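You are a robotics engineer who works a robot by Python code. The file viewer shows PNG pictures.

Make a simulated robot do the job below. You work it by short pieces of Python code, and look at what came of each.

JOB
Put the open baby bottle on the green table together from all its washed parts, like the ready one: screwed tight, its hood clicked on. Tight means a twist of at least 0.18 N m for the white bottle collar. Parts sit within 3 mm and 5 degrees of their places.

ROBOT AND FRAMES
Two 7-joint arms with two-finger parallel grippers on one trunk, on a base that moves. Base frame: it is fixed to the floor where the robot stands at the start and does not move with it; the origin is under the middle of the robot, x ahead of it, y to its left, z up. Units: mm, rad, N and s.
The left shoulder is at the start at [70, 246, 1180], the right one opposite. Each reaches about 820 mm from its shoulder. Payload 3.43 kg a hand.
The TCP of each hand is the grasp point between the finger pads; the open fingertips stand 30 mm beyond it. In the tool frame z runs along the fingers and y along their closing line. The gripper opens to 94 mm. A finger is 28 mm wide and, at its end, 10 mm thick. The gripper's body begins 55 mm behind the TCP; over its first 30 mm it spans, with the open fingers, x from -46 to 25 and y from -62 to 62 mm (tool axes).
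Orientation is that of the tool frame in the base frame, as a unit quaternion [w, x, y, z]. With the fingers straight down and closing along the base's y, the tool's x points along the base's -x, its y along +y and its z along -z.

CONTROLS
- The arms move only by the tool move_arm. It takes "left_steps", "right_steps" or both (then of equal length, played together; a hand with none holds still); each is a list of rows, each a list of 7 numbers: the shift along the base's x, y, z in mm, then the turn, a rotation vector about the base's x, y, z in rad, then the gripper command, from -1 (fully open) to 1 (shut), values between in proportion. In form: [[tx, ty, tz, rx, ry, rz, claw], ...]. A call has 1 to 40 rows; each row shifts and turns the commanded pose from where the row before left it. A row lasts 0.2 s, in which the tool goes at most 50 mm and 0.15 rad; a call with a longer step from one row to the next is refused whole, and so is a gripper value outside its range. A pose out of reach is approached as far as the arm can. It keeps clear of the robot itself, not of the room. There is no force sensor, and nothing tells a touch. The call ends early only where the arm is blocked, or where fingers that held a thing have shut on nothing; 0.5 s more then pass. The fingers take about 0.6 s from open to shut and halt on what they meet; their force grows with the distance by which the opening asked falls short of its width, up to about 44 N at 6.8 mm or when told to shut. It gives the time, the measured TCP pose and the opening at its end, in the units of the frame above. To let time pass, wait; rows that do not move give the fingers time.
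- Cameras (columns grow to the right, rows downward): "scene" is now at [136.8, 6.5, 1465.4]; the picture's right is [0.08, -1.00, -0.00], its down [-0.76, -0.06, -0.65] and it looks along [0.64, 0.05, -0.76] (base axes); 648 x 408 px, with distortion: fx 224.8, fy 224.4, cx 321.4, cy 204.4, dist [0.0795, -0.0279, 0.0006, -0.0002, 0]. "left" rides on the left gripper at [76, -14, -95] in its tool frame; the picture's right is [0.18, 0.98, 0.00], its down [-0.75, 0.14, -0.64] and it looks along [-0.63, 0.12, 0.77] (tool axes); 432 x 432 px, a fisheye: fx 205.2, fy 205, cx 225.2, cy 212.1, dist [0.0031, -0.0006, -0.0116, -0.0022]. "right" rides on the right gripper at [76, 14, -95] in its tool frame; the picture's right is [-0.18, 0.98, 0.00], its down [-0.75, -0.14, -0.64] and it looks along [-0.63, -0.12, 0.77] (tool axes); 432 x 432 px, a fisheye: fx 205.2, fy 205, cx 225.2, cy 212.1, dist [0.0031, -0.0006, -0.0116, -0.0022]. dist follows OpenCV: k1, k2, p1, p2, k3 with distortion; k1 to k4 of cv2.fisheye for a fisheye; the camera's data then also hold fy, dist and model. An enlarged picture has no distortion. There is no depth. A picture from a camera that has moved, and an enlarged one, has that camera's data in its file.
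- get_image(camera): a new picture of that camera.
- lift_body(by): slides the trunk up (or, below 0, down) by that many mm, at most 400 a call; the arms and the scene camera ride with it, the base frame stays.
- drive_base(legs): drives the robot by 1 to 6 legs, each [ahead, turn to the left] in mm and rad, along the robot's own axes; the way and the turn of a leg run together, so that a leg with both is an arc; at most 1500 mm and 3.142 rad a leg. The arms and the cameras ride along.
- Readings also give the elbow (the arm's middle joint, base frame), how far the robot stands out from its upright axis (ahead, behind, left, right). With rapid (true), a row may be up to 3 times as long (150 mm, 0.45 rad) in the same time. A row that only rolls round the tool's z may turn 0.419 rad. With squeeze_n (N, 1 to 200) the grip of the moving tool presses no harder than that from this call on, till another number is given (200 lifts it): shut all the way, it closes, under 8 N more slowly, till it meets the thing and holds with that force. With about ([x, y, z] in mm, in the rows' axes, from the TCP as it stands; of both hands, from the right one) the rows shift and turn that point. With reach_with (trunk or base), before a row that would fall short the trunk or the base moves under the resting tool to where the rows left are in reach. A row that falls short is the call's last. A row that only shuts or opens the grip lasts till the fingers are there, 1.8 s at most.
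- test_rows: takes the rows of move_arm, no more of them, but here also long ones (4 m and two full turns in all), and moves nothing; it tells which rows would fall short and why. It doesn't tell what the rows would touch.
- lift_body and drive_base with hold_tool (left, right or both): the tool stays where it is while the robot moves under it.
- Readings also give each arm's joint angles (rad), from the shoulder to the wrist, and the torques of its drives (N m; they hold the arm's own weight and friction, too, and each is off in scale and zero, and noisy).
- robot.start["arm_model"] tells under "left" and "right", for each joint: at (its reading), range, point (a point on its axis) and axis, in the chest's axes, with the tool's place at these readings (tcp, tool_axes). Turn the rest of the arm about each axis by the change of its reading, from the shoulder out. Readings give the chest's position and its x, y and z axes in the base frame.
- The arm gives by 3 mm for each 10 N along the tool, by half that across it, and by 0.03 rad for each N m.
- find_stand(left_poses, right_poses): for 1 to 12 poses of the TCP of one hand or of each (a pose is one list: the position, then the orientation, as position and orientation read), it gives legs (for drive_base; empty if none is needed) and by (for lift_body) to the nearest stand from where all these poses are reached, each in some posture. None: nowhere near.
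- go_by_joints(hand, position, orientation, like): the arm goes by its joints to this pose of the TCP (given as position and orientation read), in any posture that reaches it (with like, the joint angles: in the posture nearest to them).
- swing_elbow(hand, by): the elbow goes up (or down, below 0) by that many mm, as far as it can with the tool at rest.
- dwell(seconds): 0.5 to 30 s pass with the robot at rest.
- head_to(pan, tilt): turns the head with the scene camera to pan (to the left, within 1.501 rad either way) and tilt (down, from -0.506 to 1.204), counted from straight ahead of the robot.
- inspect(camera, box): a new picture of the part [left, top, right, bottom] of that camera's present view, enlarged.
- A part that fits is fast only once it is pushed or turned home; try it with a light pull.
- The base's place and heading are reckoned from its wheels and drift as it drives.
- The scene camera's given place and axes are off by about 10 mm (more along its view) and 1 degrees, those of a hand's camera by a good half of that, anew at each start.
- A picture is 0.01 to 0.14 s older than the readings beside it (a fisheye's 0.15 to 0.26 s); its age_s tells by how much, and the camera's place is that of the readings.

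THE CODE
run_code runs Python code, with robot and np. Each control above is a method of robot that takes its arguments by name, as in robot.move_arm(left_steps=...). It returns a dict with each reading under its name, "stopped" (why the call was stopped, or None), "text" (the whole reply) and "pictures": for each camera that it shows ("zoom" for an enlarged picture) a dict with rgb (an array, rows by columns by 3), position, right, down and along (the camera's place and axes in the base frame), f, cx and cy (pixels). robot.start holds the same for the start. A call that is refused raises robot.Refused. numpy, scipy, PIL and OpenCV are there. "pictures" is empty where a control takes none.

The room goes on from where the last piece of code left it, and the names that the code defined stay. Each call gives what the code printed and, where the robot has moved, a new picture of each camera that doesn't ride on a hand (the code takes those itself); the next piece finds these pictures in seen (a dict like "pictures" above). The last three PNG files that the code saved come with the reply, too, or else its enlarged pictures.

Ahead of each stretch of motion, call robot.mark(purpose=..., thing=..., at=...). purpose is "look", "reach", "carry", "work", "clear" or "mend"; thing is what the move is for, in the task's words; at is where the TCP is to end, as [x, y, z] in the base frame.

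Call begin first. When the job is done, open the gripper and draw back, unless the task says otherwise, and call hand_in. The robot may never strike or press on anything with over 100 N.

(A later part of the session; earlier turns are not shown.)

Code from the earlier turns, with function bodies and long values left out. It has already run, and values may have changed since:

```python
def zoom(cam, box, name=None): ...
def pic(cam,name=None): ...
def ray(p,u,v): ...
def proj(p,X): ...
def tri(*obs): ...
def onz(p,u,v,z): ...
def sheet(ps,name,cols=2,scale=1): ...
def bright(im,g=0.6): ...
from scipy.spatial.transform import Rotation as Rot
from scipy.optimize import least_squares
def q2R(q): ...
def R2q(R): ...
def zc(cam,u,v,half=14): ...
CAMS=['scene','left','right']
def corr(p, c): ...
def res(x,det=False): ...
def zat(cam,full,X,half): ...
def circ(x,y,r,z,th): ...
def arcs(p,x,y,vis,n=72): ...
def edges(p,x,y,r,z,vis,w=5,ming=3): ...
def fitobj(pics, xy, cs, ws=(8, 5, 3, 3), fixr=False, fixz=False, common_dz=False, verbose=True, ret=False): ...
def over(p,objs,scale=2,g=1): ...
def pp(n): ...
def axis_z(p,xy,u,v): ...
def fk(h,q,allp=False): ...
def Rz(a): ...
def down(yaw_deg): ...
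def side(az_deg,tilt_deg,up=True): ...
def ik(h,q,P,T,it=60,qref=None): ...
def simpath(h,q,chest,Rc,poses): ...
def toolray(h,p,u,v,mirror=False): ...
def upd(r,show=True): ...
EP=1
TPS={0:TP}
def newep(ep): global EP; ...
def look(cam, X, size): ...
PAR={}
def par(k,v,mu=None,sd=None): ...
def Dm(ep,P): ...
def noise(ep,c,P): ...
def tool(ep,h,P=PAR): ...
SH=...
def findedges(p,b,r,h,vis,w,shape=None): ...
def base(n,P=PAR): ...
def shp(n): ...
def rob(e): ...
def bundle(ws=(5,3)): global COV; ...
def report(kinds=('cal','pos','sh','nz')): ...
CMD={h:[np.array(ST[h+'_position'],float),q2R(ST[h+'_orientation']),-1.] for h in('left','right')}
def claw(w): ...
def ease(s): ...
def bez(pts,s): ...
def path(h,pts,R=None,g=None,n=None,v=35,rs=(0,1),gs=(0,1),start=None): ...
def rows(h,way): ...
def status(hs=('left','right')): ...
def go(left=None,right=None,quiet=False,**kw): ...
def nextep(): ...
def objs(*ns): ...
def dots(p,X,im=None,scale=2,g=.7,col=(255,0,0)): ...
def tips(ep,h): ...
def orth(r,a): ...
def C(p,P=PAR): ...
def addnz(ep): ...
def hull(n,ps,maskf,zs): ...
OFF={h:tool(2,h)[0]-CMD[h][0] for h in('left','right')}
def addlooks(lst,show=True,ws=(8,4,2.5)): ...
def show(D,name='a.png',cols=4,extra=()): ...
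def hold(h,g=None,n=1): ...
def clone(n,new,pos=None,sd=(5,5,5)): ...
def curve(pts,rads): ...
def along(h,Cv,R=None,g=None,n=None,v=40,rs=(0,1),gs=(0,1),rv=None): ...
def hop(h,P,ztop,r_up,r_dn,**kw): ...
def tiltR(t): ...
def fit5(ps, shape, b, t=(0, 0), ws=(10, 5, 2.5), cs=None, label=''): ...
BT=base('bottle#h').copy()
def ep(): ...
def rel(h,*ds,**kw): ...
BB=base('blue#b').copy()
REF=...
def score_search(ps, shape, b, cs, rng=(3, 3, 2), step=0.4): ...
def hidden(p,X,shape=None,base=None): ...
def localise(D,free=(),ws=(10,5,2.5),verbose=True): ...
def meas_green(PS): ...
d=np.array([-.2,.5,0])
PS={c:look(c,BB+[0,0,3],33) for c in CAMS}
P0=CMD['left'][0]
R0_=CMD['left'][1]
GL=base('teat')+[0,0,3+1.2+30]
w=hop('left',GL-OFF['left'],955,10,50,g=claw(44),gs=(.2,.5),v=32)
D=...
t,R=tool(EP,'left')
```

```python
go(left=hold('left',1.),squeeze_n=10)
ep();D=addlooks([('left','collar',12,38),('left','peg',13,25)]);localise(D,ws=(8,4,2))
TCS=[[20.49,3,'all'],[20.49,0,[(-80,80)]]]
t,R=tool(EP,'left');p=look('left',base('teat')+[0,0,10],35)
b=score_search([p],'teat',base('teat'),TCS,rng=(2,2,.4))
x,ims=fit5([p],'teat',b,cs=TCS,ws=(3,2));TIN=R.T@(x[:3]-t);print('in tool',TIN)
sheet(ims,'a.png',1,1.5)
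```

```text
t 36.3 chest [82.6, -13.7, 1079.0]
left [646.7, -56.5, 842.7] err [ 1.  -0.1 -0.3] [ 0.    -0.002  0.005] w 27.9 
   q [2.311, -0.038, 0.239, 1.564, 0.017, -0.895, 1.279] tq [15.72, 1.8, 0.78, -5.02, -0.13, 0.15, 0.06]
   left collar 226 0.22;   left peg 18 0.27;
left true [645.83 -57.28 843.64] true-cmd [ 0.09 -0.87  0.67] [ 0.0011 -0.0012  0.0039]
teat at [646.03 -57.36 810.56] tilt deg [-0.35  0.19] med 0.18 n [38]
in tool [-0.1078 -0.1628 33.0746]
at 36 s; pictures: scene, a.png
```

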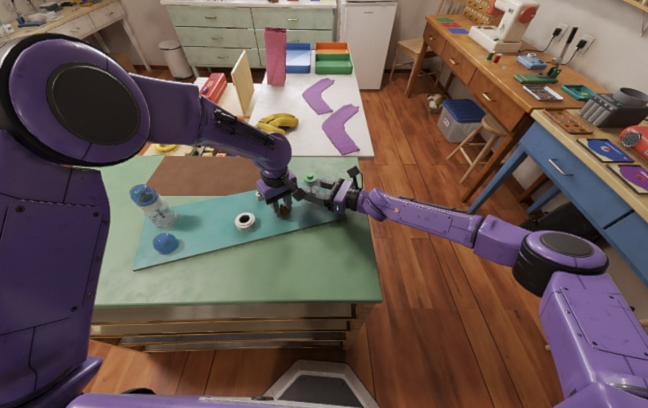

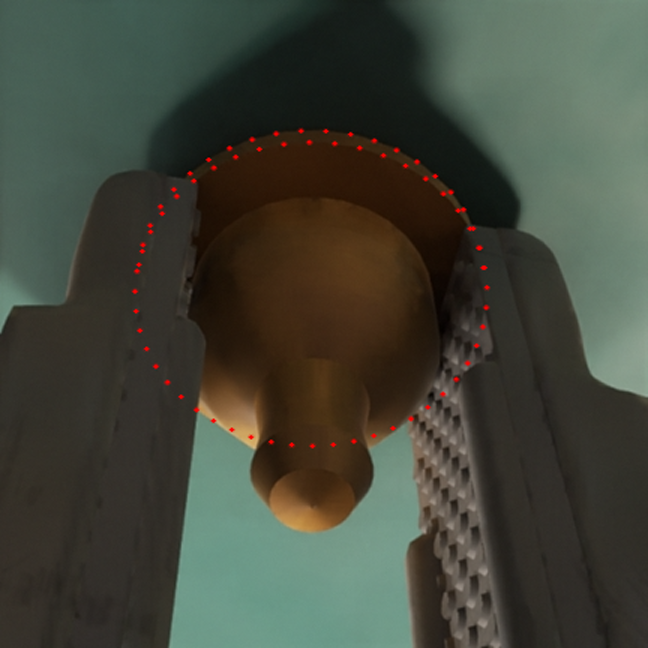

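```python
AX=np.array([679.1,-154.2,0]);OB=np.array([0,.4,.9])
P=AX+[0,0,909.7+2.5+33.4]
robot.mark(purpose='carry',thing='teat',at=(AX+[0,0,934]).tolist())
w=hop('left',P-OB,964,60,16,v=32)
go(left=w+[w[-1]]*2)
REF=[('right','collar',12,38),('right','hood',10,38),('scene','collar',12,38),('scene','hood',10,38),('scene','peg',13,25)]
ep();D=addlooks(REF);localise(D,ws=(8,4,2))
TCS=[[20.49,3,[(-110,110)]],[20.49,0,[(-85,85)]]]
def meas_teat():
    t,R=tool(EP,'left');b=t+R@TIN
    PS={c:look(c,b+[0,0,0],33) for c in CAMS}
    xl,iml=fit5([PS['left']],'teat',b,cs=TCS,ws=(5,3,2));print('in tool',R.T@(xl[:3]-t))
    b=score_search([PS['scene'],PS['right']],'teat',xl[:3],TCS)
    x,ims=fit5([PS['scene'],PS['right']],'teat',b,cs=TCS,ws=(3,2))
    xb,imb=fit5([PS['scene'],PS['right']],'green',base('green#b'),cs=[[20.45,12,[(-95,95)]],[20.45,9,[(-85,85)]]],ws=(4,2));print('to insert',x[:3]-xb[:3]-[0,0,12],'to axis',x[:3]-AX)
    sheet(ims+imb,'a.png',2,1.5);return x,xb
x,xb=meas_teat()
```

```text
t 39.0 chest [82.6, -13.7, 1078.8]
left [679.5, -154.7, 946.0] err [ 0.4 -0.1  1.3] [ 0.    -0.002  0.005] w 27.8 
   q [2.241, -0.169, 0.332, 1.058, 0.227, -1.403, 1.497] tq [16.97, 4.41, 0.67, -6.63, -0.1, 0.11, 0.01]
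   right collar 227 0.02;   right hood 36 0.25;   scene collar 228 0.24;   scene hood 36 0.26;   scene peg 68 0.24;
right true [ 668.93 -167.57  852.91] true-cmd [ 1.06  0.06 -1.51] [ 0.0024 -0.0036  0.0002]
teat at [ 679.35 -153.77  911.23] tilt deg [-1.28  0.49] med 0.2 n [40]
in tool [-0.5826 -0.0919 34.4674]
teat at [ 677.81 -154.67  912.74] tilt deg [-1.79  0.97] med 0.34 n [41, 40]
green at [ 679.15 -153.65  888.77] tilt deg [-0.56  0.05] med 0.34 n [67, 62]
to insert [-1.3397 -1.0213 11.9773] to axis [ -1.2906  -0.4694 912.7435]
at 39 s; pictures: scene, a.png
```

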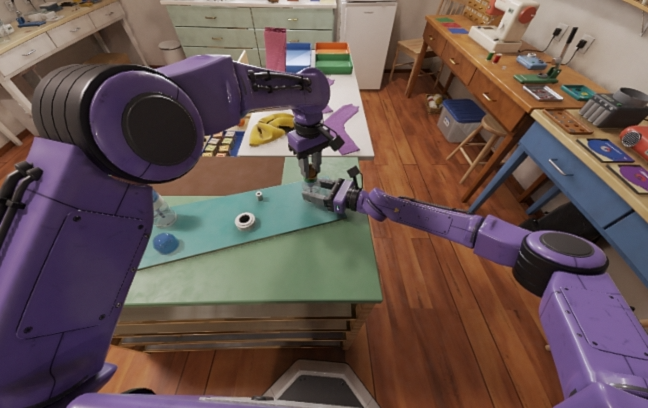

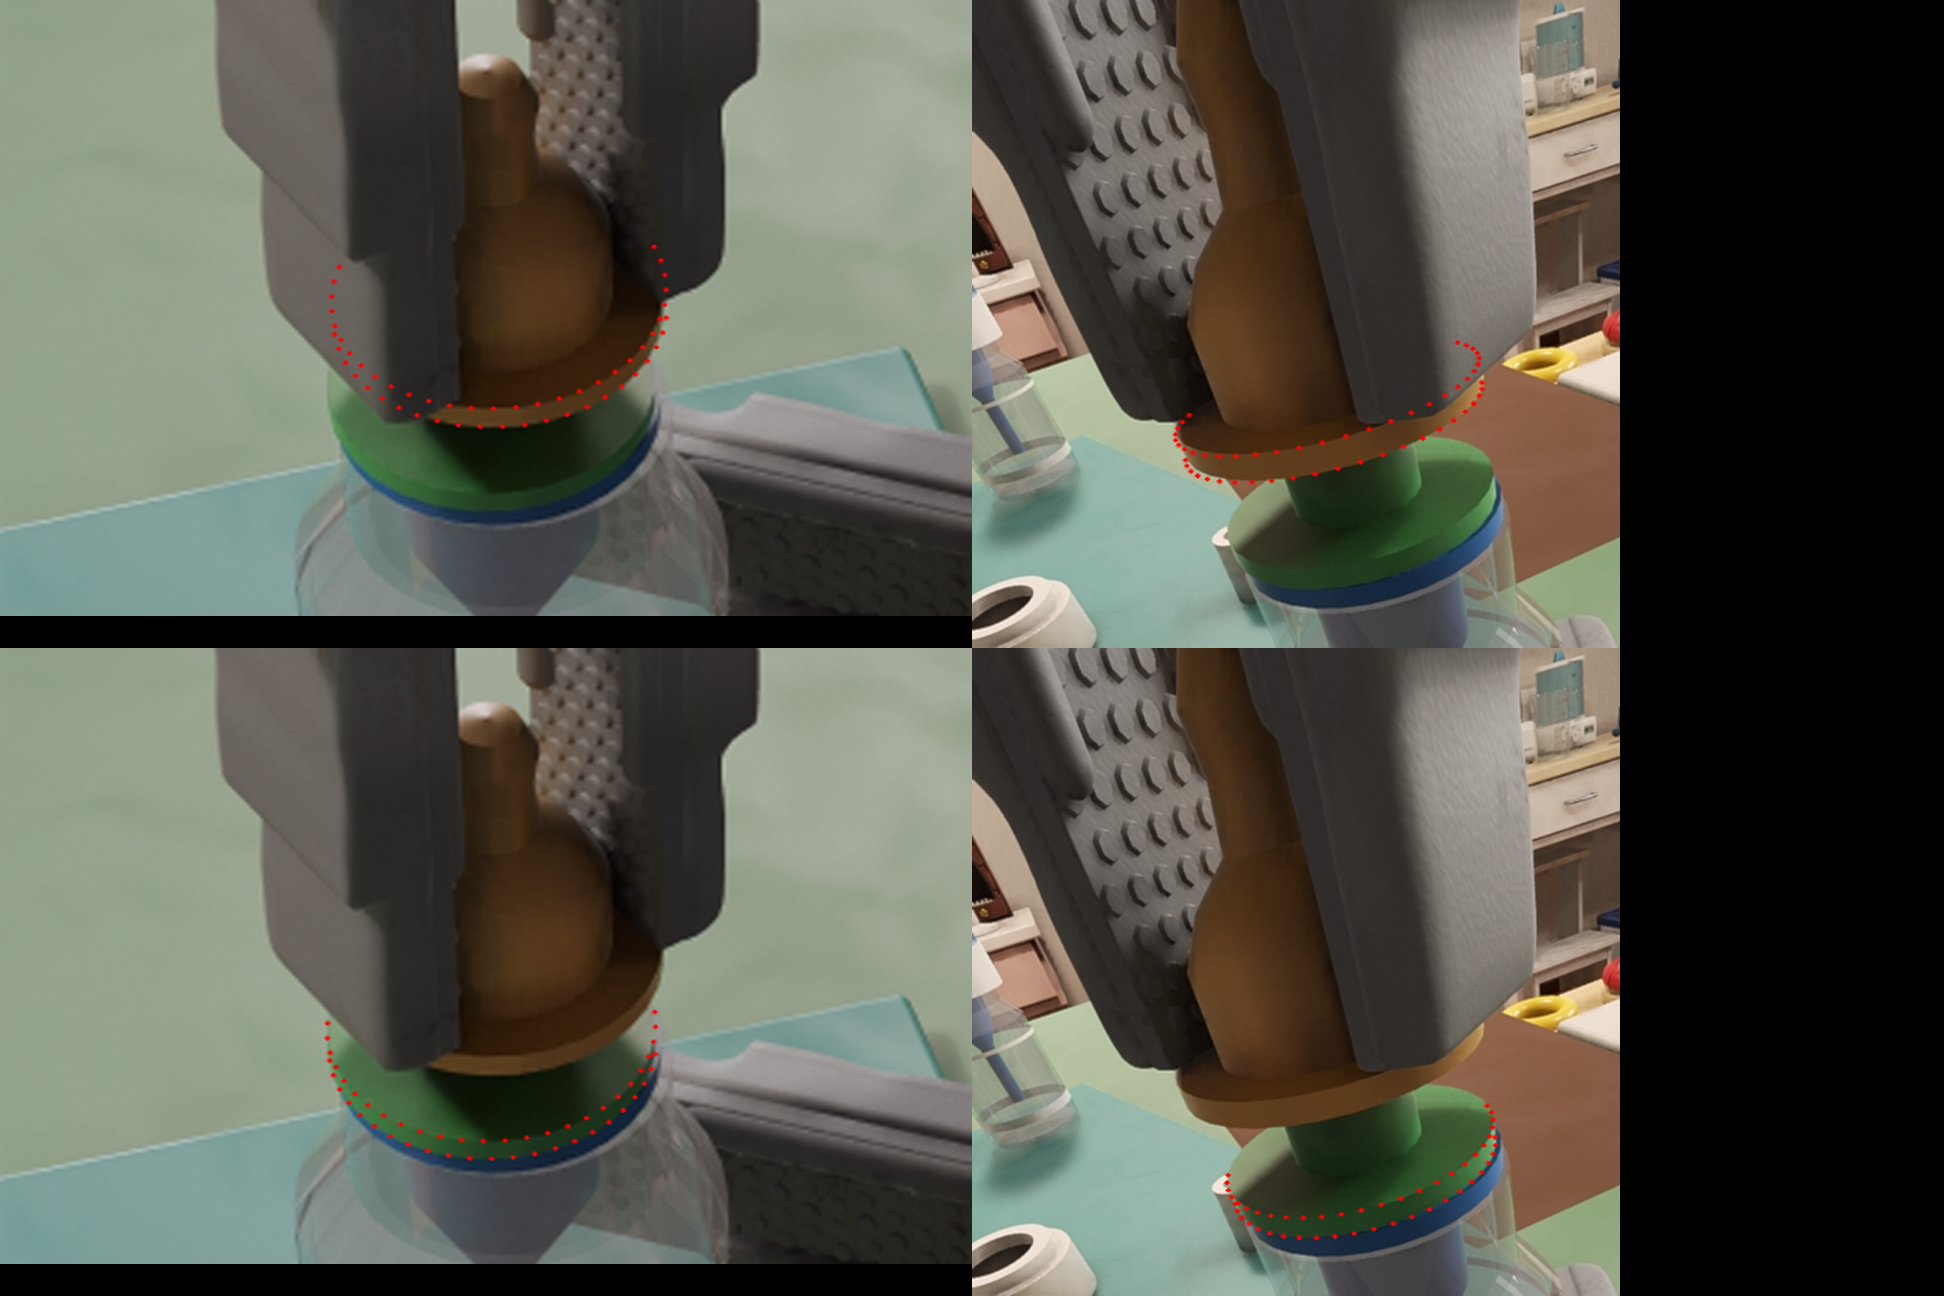

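```python
def fit5(ps,shape,b,t=(0,0),ws=(10,5,2.5),cs=None,label='',tsd=.002):
    if cs is None: cs=[[r_,h,SH[shape][i][2]] for i,(r_,h) in enumerate(PAR['sh',shape].reshape(-1,2))]
    x=np.r_[b,t].astype(float);x0=x.copy();qs=[C(p) for p in ps]
    def loc(q,x):
        R=tiltR(x[3:]);k=dict(q);k['position']=R.T@(q['position']-x[:3])
        for a in('right','down','along'):k[a]=R.T@q[a]
        return k
    for w in list(ws)+[ws[-1]]*2:
        E=[];fs=1. if w<6 else 3.
        for j,q in enumerate(qs):
            for r_,h,vis in cs:
                th,U,N=edges(loc(q,x),0,0,r_,h,vis,w,2.5)
                if len(th):
                    ok=~hidden(q,circ(0,0,r_,h,th)@tiltR(x[3:]).T+x[:3],shape,x[:3])
                    if ok.sum()>3:E.append((j,r_,h,th[ok],U[ok],N[ok]))
        def f(d):
            x=x0+d;ks=[loc(q,x) for q in qs]
            return np.concatenate([fs*rob(((proj(ks[j],circ(0,0,r_,h,th))-U)*N).sum(1)/fs) for j,r_,h,th,U,N in E]+[d/[20,20,20,tsd,tsd]])
        s=least_squares(f,x-x0,x_scale=[1,1,1,.01,.01]);x=x0+s.x
    print(label or shape,'at',x[:3].round(2),'tilt deg',np.degrees(x[3:]).round(2),'med',np.median(abs(s.fun)).round(2),'n',[sum(len(e[3]) for e in E if e[0]==j) for j in range(len(qs))])
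    return x,[over(loc(q,x),[((0,0),cs)],1) for q in qs]
x,xb=meas_teat()
```

```text
teat at [ 678.98 -153.85  912.58] tilt deg [-0.01  0.01] med 0.21 n [38]
in tool [-0.2114 -0.0417 33.1235]
teat at [ 678.21 -154.75  913.42] tilt deg [ 0. -0.] med 0.26 n [18, 53]
green at [ 679.13 -153.48  888.84] tilt deg [-0.1  -0.02] med 0.25 n [69, 63]
to insert [-0.927  -1.2674 12.5816] to axis [ -0.8945  -0.5511 913.4234]
at 39 s; pictures: a.png
```

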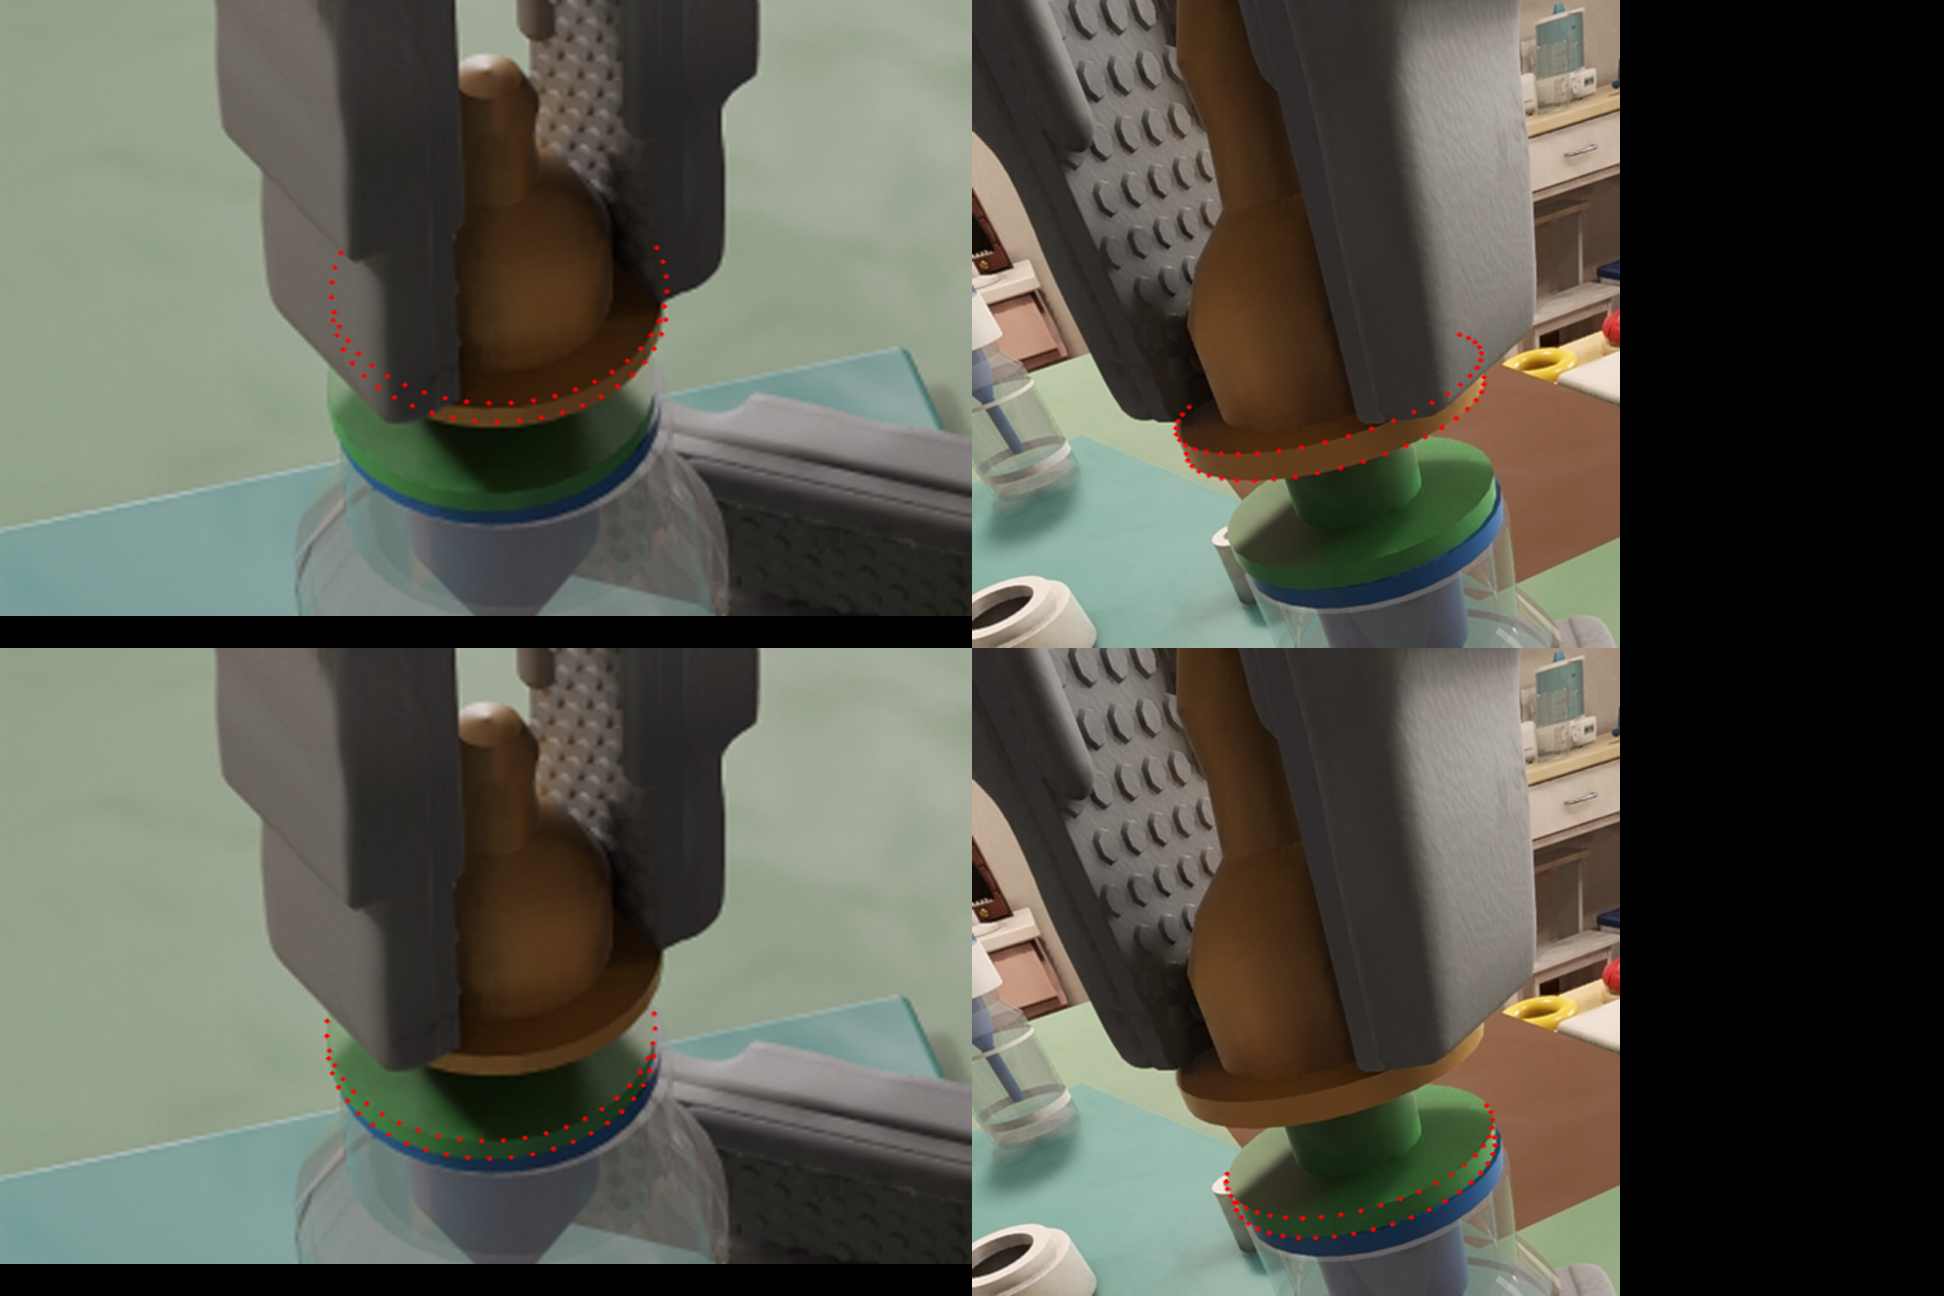

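```python
def steps(d,fz,g=1.):
    P0,R,_=CMD['left'];return [[P0+np.r_[np.array(d[:2])*f,z],R,g] for f,z in fz]
go(left=steps([.6,.5],[(.6,-1),(1,-3),(1,-6),(1,-8.5),(1,-9.7),(1,-10),(1,-10),(1,-10)]))
ep();D=addlooks(REF);localise(D,ws=(8,4,2));x,xb=meas_teat()
```

```text
t 40.7 chest [82.6, -13.8, 1078.8]
left [678.9, -153.5, 936.8] err [-0.8  0.6  2.1] [ 0.    -0.002  0.005] w 27.8 
   q [2.229, -0.171, 0.326, 1.065, 0.218, -1.377, 1.487] tq [16.44, 3.61, 0.63, -6.9, -0.09, 0.13, 0.08]
   right collar 226 0.24;   right hood 36 0.23;   scene collar 228 0.25;   scene hood 36 0.26;   scene peg 67 0.25;
right true [ 669.   -167.57  852.92] true-cmd [ 1.13  0.06 -1.51] [ 0.0022 -0.0037  0.0002]
teat at [ 679.55 -153.4   902.71] tilt deg [-0.01  0.01] med 0.07 n [38]
in tool [-0.1654 -0.0749 32.9908]
teat at [ 678.78 -153.63  903.32] tilt deg [-0.1 -0. ] med 0.55 n [40, 43]
green at [ 679.14 -153.49  888.85] tilt deg [-0.12  0.03] med 0.47 n [55, 67]
to insert [-0.3664 -0.1381  2.4643] to axis [ -0.3245   0.5736 903.3186]
at 41 s; pictures: scene, a.png
```

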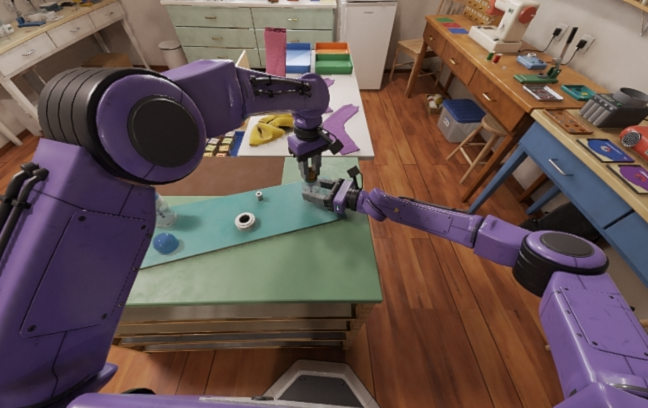

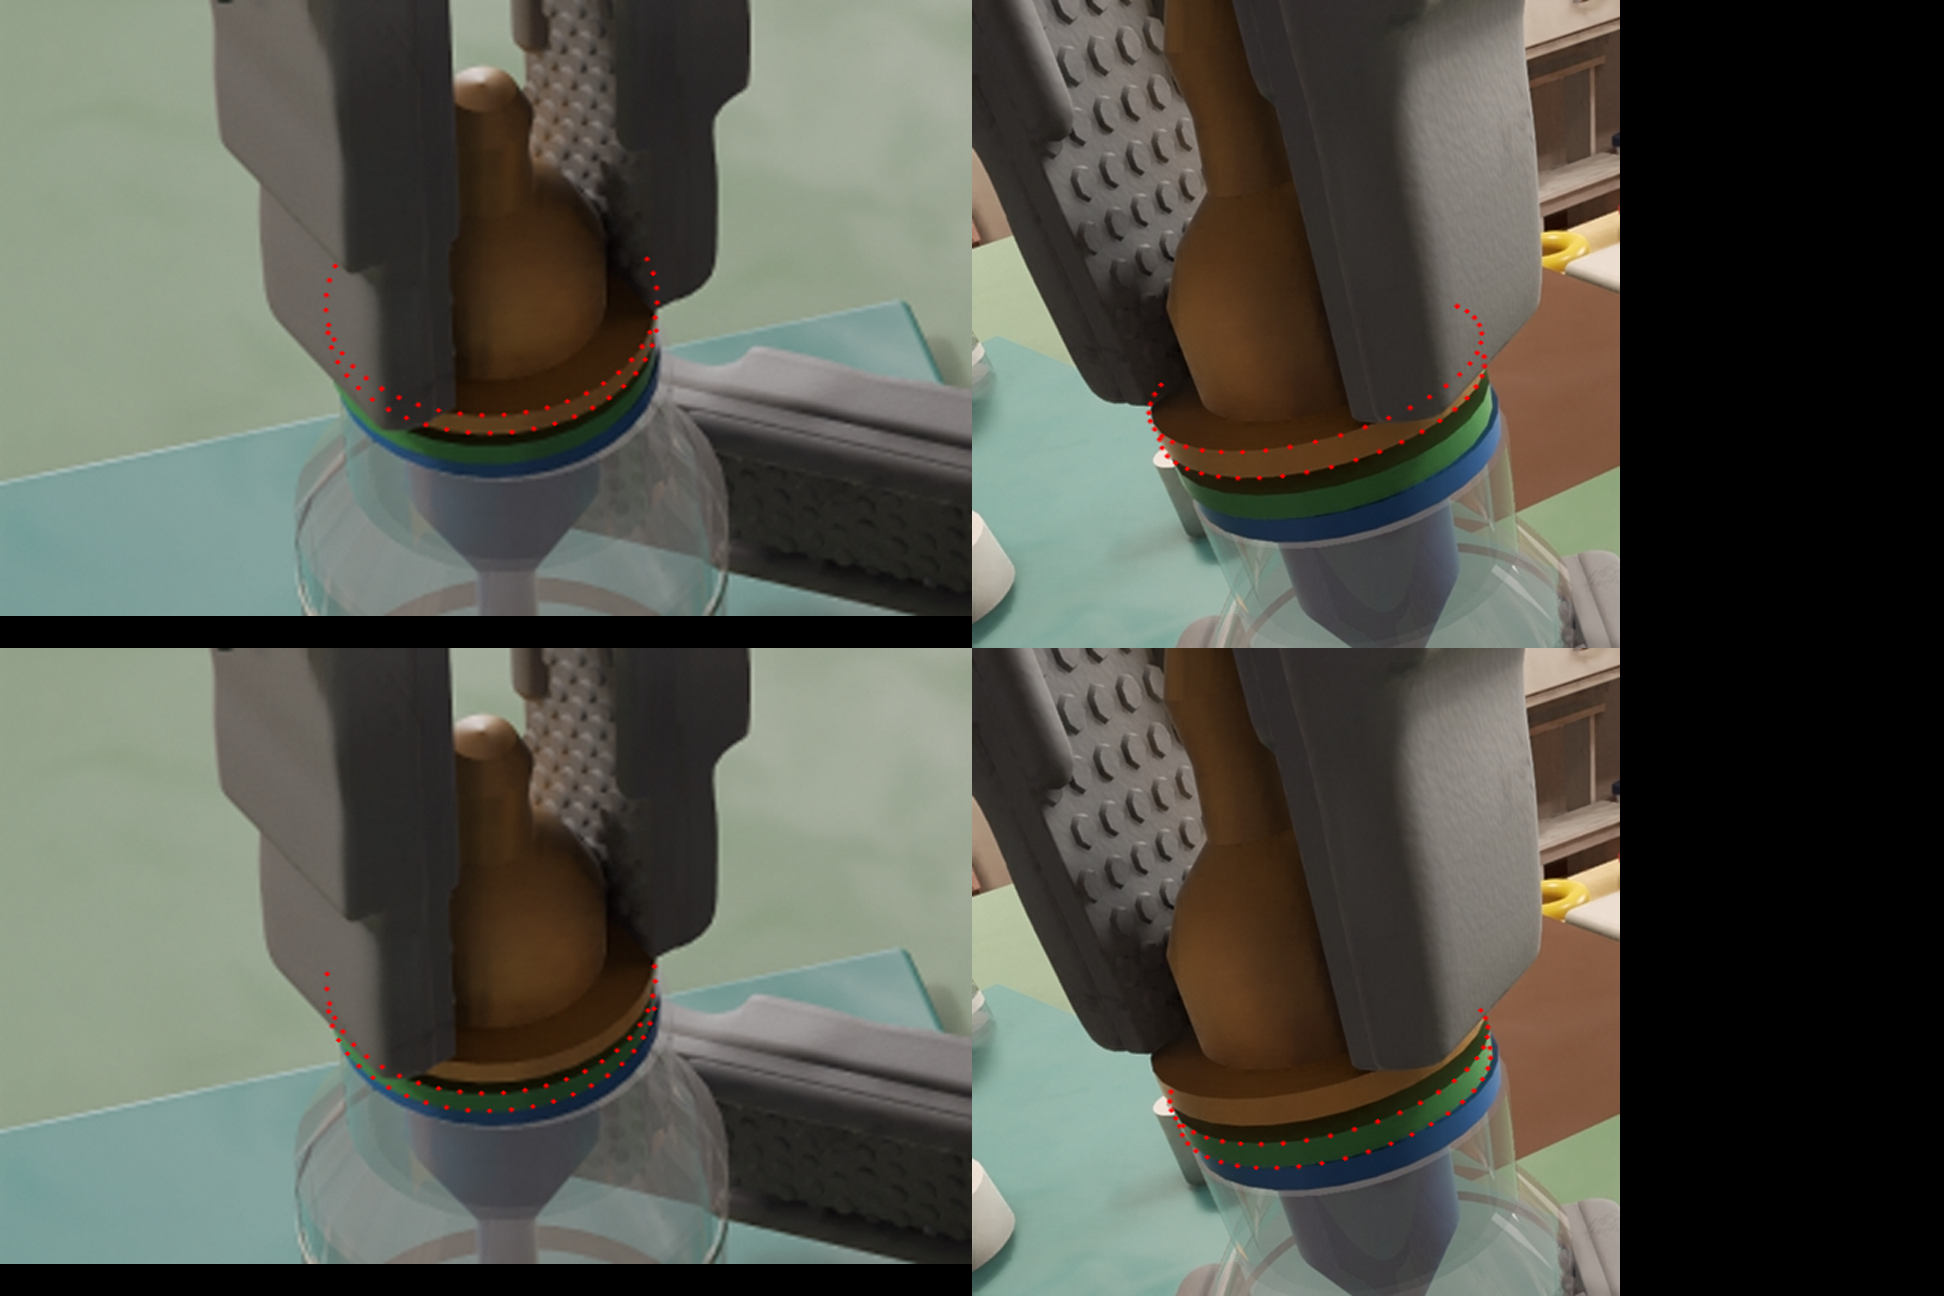

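```python
go(left=steps([.1,-.55],[(.8,-1),(1,-2.3),(1,-2.9),(1,-2.9)]))
robot.mark(purpose='clear',thing='teat',at=CMD['left'][0].tolist())
go(left=hold('left',claw(46)),quiet=True)
ep();D=addlooks(REF);localise(D,ws=(8,4,2),verbose=False);x,xb=meas_teat()
if abs(x[2]-900.8)<1 and np.hypot(*(x[:2]-AX[:2]))<1.5:
    GL=base('collar')+[0,0,33.5]
    robot.mark(purpose='reach',thing='white bottle collar',at=GL.tolist())
    w=hop('left',GL-[-.3,.3,.9],988,16,90,R=down(57),g=claw(72),gs=(.15,.45),rs=(.25,.85),v=36)
    print([(p[2].round(),np.hypot(*(p-AX)[:2]).round()) for p,_,_ in w])
    go(left=w+[w[-1]])
    ep();clone('teat','teat#b',x[:3],(1,1,.3))
    D=addlooks([('right','teat#b',10,35),('left','collar',12,40),('left','peg',13,25),('scene','teat#b',10,35),('scene','peg',13,25),('scene','hood',10,38)]);localise({k:v for k,v in D.items() if k[0]=='left'},ws=(8,4,2))
    t,R=tool(EP,'left');print('collar in tool',R.T@(base('collar')-t))
    show(D,'b.png',cols=3)
```

```text
t 41.6 chest [82.5, -13.8, 1078.8]
left [680.5, -153.3, 934.1] err [0.7 1.3 2.3] [-0.002 -0.002  0.005] w 27.8 
   q [2.22, -0.171, 0.325, 1.058, 0.216, -1.374, 1.484] tq [15.86, 3.69, 0.69, -5.78, -0.02, -0.08, 0.08]
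teat at [ 679.73 -154.5   898.63] tilt deg [-0.01 -0.  ] med 0.44 n [60]
in tool [-0.0648 -0.5505 34.1722]
teat at [ 680.04 -154.1   900.77] tilt deg [0.02 0.02] med 0.25 n [53, 51]
green at [ 679.27 -153.63  888.68] tilt deg [0.02 0.05] med 0.28 n [37, 47]
to insert [ 0.7682 -0.469   0.0885] to axis [  0.9358   0.1023 900.7702]
[(np.float64(936.0), np.float64(1.0)), (np.float64(947.0), np.float64(1.0)), (np.float64(965.0), np.float64(1.0)), (np.float64(981.0), np.float64(12.0)), (np.float64(986.0), np.float64(39.0)), (np.float64(987.0), np.float64(70.0)), (np.float64(988.0), np.float64(103.0)), (np.float64(986.0), np.float64(137.0)), (np.float64(975.0), np.float64(169.0)), (np.float64(954.0), np.float64(194.0)), (np.float64(927.0), np.float64(207.0)), (np.float64(899.0), np.float64(210.0)), (np.float64(876.0), np.float64(210.0)), (np.float64(858.0), np.float64(210.0)), (np.float64(846.0), np.float64(210.0)), (np.float64(842.0), np.float64(210.0))]
t 45.9 chest [84.7, -12.5, 1079.7]
left [629.8, 50.5, 843.4] err [-0.7  0.3  1. ] [ 0.  0. -0.] w 70.6 
   q [2.463, 0.038, 0.03, 1.84, 0.103, -0.726, 1.59] tq [13.23, -0.09, -0.33, -4.79, -0.16, 0.12, 0.0]
   left collar 236 0.24;   left peg 66 0.22;
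left true [630.38  51.31 843.2 ] true-cmd [-0.15  1.13  0.83] [ 0.0007  0.0007 -0.0012]
collar in tool [ 0.7801 -0.3577 33.4314]
at 46 s; pictures: scene, a.png, b.png
```

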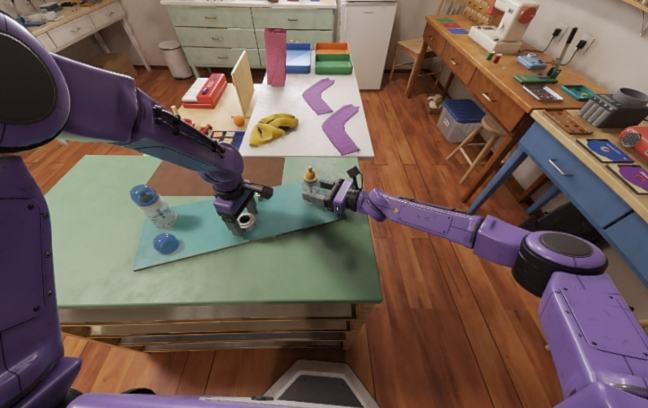

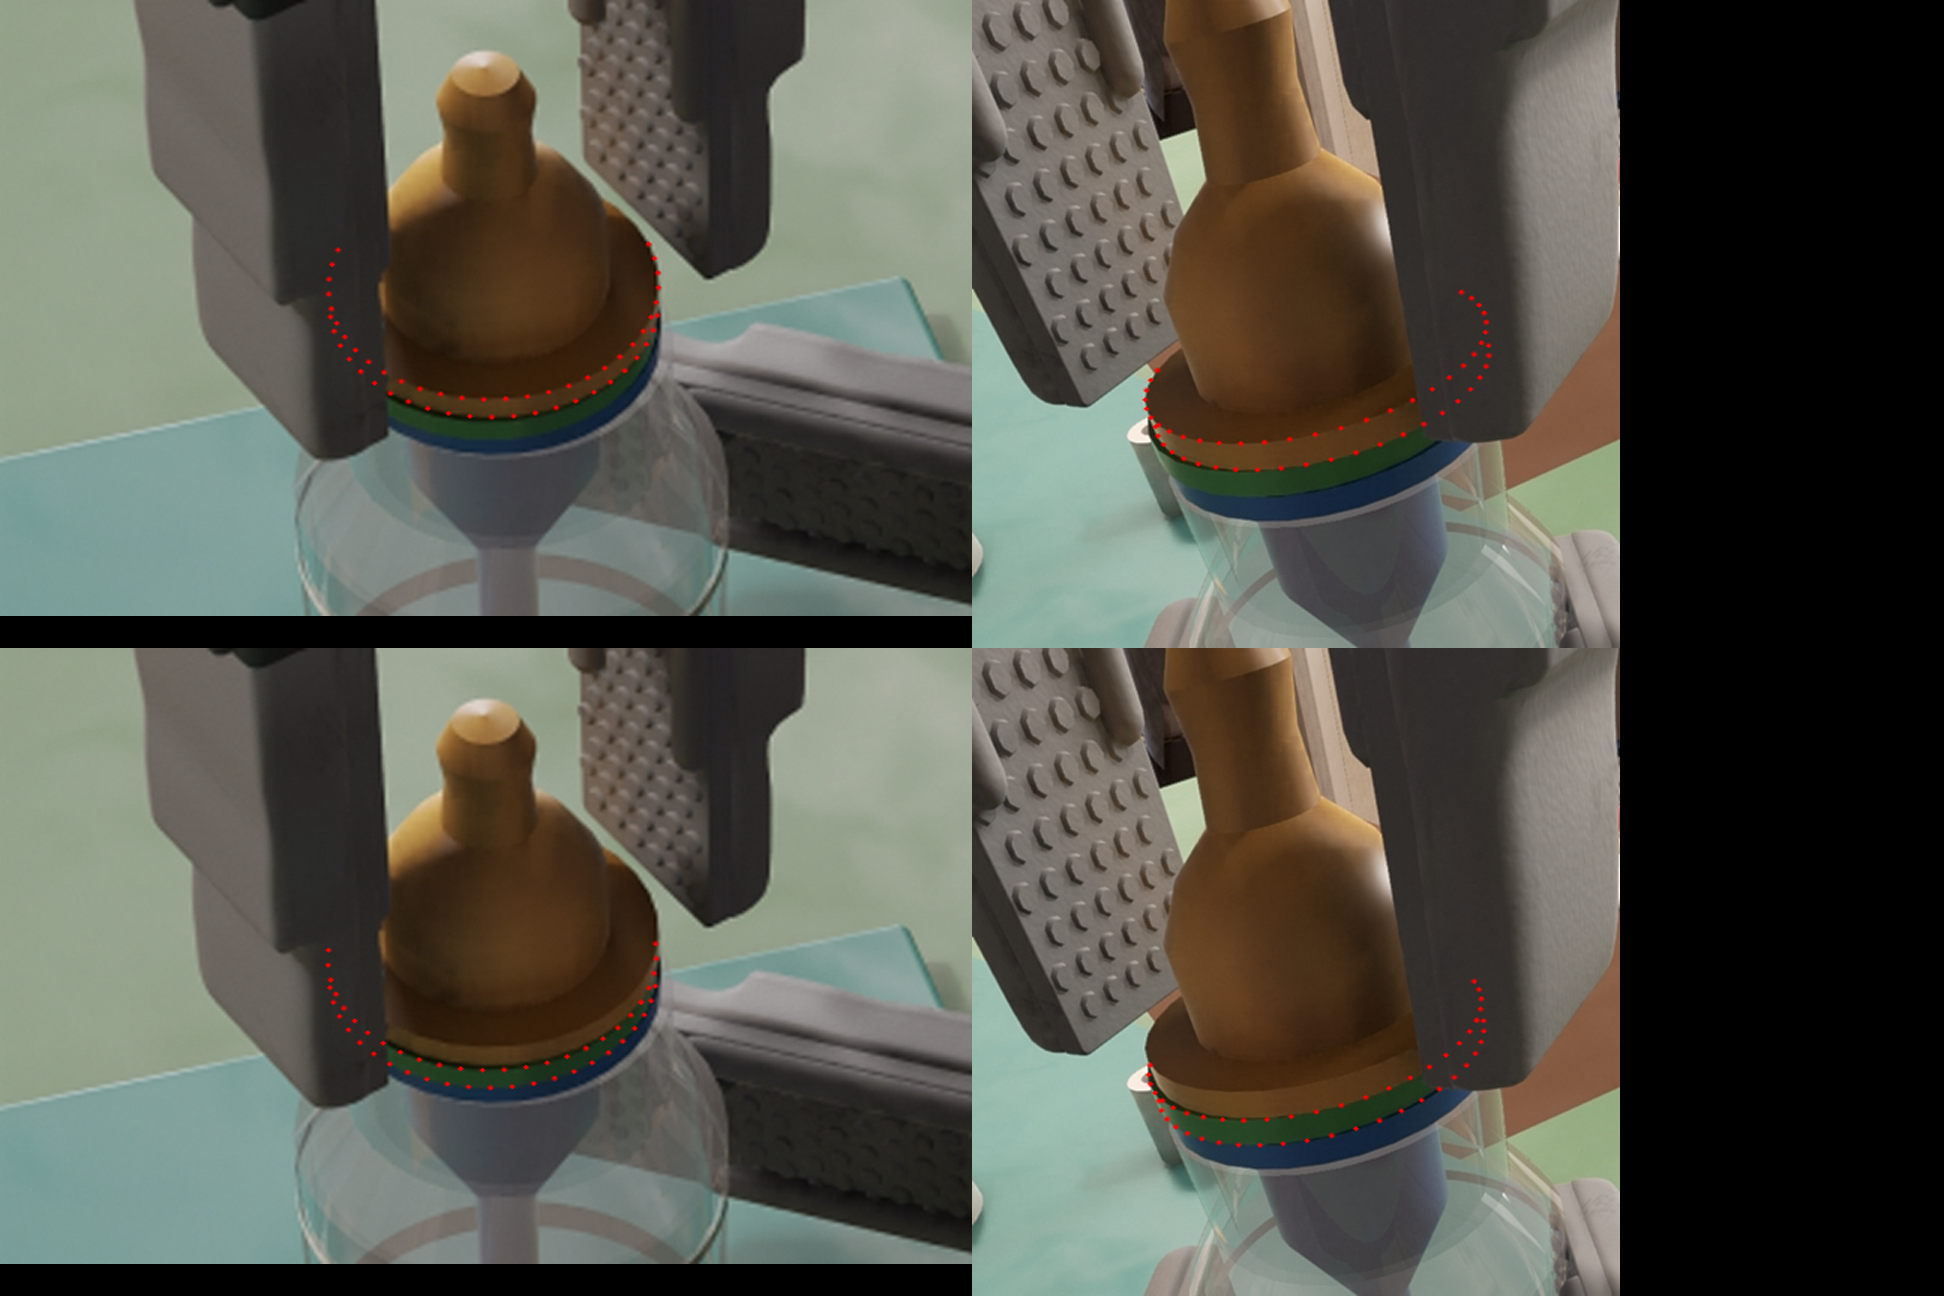

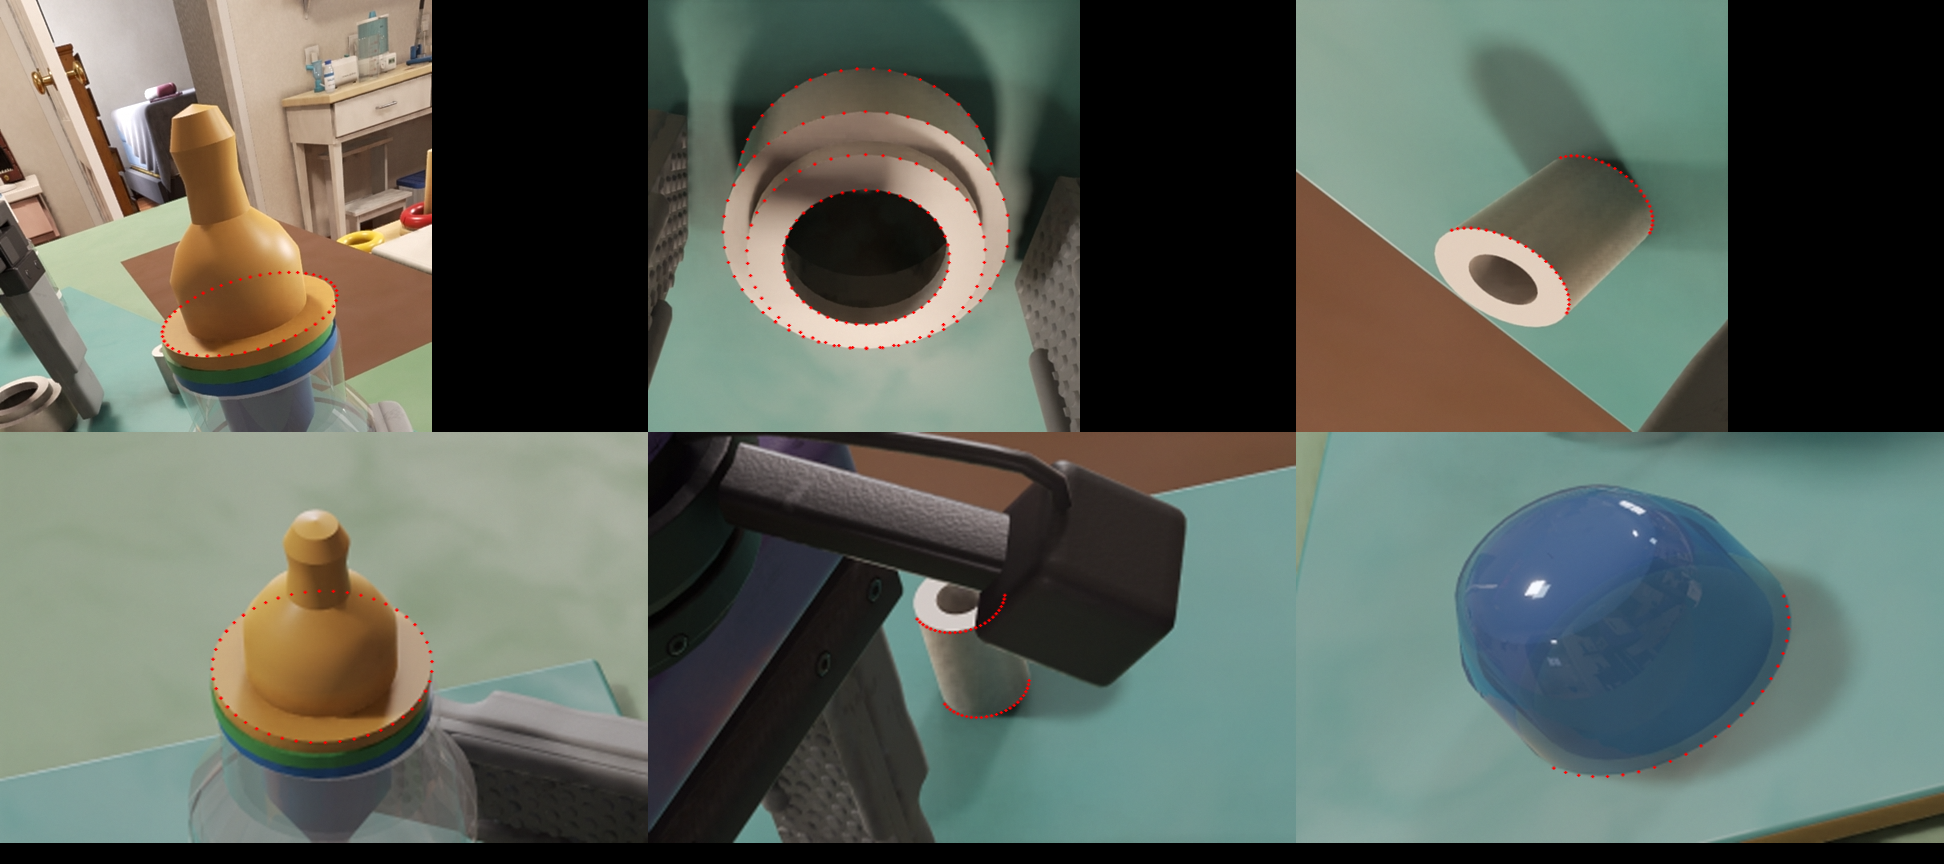

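```python
go(left=hold('left',1.),squeeze_n=12)
ep();D=addlooks([('left','peg',13,25)]);localise(D,ws=(8,4,2))
t,R=tool(EP,'left');p=look('left',base('collar')+[0,0,12],40)
x,ims=fit5([p],'collar',base('collar'),ws=(8,4,2),tsd=.05);CIN=R.T@(x[:3]-t);print('in tool',CIN,'axis in tool',R.T@tiltR(x[3:])[:,2])
sheet(ims,'a.png',1,1.5)
AX=np.array([679.5,-154.1,0])
P=AX+[0,0,903.8+3]-down(95)@CIN
wc=hop('left',P-[-.2,.5,1.5],1000,100,20,R=down(95),rs=(.1,.75),v=36)
print([(p[2].round(),np.hypot(*(p-AX)[:2]).round()) for p,_,_ in wc])
rr=rows('left',wc)+[[0,0,-20,0,0,0,1]]+[[0,0,0,0,0,-.4,1]]*14
print(robot.test_rows(left_steps=rr)['text'])
```

```text
t 47.6 chest [84.8, -12.5, 1079.7]
left [630.0, 50.6, 842.9] err [-0.5  0.4  0.5] [ 0.001 -0.002 -0.002] w 52.3 
   q [2.461, 0.038, 0.028, 1.84, 0.105, -0.726, 1.59] tq [13.78, 0.6, -0.5, -4.85, -0.02, 0.06, 0.14]
   left peg 66 0.15;
left true [629.64  51.48 842.7 ] true-cmd [-0.88  1.3   0.34] [ 0.001  -0.0018 -0.0022]
collar at [629.31  50.69 809.59] tilt deg [-0.12 -0.14] med 0.24 n [226]
in tool [ 0.9055 -0.1265 33.1102] axis in tool [-0.0021  0.0022 -1.    ]
[(np.float64(847.0), np.float64(210.0)), (np.float64(859.0), np.float64(210.0)), (np.float64(877.0), np.float64(210.0)), (np.float64(901.0), np.float64(210.0)), (np.float64(930.0), np.float64(207.0)), (np.float64(959.0), np.float64(196.0)), (np.float64(984.0), np.float64(173.0)), (np.float64(997.0), np.float64(141.0)), (np.float64(1000.0), np.float64(106.0)), (np.float64(999.0), np.float64(72.0)), (np.float64(997.0), np.float64(40.0)), (np.float64(991.0), np.float64(12.0)), (np.float64(973.0), np.float64(0.0)), (np.float64(955.0), np.float64(0.0)), (np.float64(943.0), np.float64(0.0)), (np.float64(938.0), np.float64(0.0))]
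every row is in reach
at 48 s; pictures: scene, a.png
```

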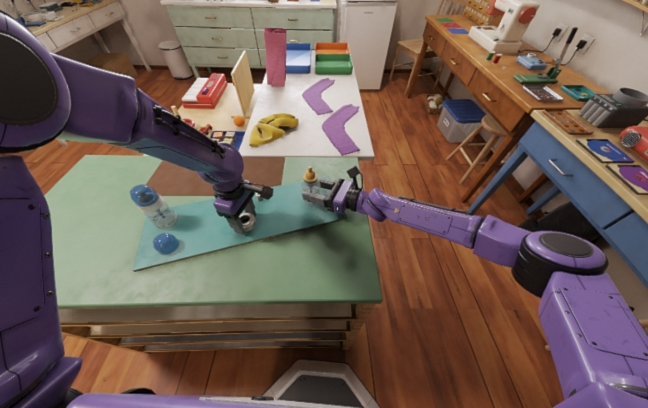

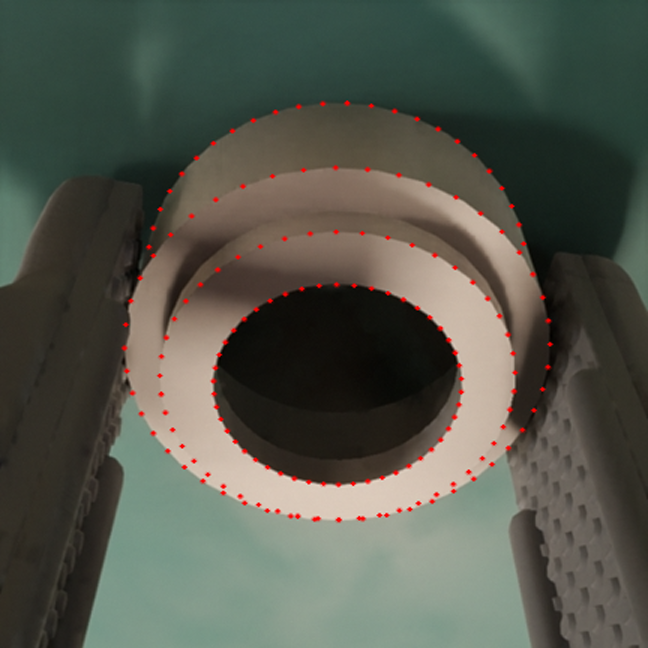

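```python
robot.mark(purpose='carry',thing='white bottle collar',at=(AX+[0,0,921]).tolist())
go(left=wc+[wc[-1]]*2)
REF=[('right','hood',10,38),('right','peg',13,25),('scene','hood',10,38),('scene','peg',13,25)]
ep();D=addlooks(REF)
def meas_collar(stack=True):
    t,R=tool(EP,'left');b=t+R@CIN
    PS={c:look(c,b+[0,0,5],40) for c in CAMS}
    xl,iml=fit5([PS['left']],'collar',b,ws=(5,3,2),tsd=.05);print('in tool',R.T@(xl[:3]-t))
    cs=[[15.05,24,[(-70,70)]],[21.48,24,[(-140,140)]],[26.49,19,'all'],[26.47,0,[(-85,85)]]]
    b=score_search([PS['scene'],PS['right']],'collar',xl[:3],cs)
    x,ims=fit5([PS['scene'],PS['right']],'collar',b,t=xl[3:],cs=cs,ws=(3,2));print('to axis',x[:3]-AX)
    cb=[[20.85,69,[(-85,85)]],[28.2,50.3,[(-60,60)]]]+([[20.95,85.1,[(-85,85)]]] if stack else [])
    sheet(ims+iml+[over(C(PS['right']),[(BT[:2],[[r_,BT[2]+h,v] for r_,h,v in cb])]+objs('teat#b')*stack,1)],'a.png',2,1.5);return x,PS
localise({k:v for k,v in D.items() if k[0]=='scene'},ws=(8,4,2))
PAR['nz',EP,'right'][:]=np.r_[Rot.from_matrix(tool(EP-4,'right')[1]@TPS[EP]['right'][1].T).as_rotvec(),tool(EP-4,'right')[0]-TPS[EP]['right'][0]];print(tool(EP,'right')[0])
x,PS=meas_collar();show(D,'b.png',3)
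```

```text
t 51.3 chest [83.7, -14.0, 1078.5]
left [677.7, -153.4, 938.0] err [-1.8  0.3 -0.4] [-0.004  0.001  0.   ] w 52.3 
   q [2.267, -0.304, 0.117, 1.07, 0.504, -1.375, 2.655] tq [16.13, 3.97, -1.55, -7.04, -0.07, 0.17, 0.03]
   scene hood 29 0.24;   scene peg 68 0.23;
[ 669.     -167.5729  852.9166]
collar at [ 679.25 -154.04  906.34] tilt deg [-0.36 -0.03] med 0.24 n [220]
in tool [ 0.9021 -0.1175 33.0704]
collar at [ 677.46 -153.87  905.56] tilt deg [-0.3   0.04] med 0.25 n [61, 102]
to axis [ -2.0382   0.2346 905.5551]
at 51 s; pictures: scene, a.png, b.png
```

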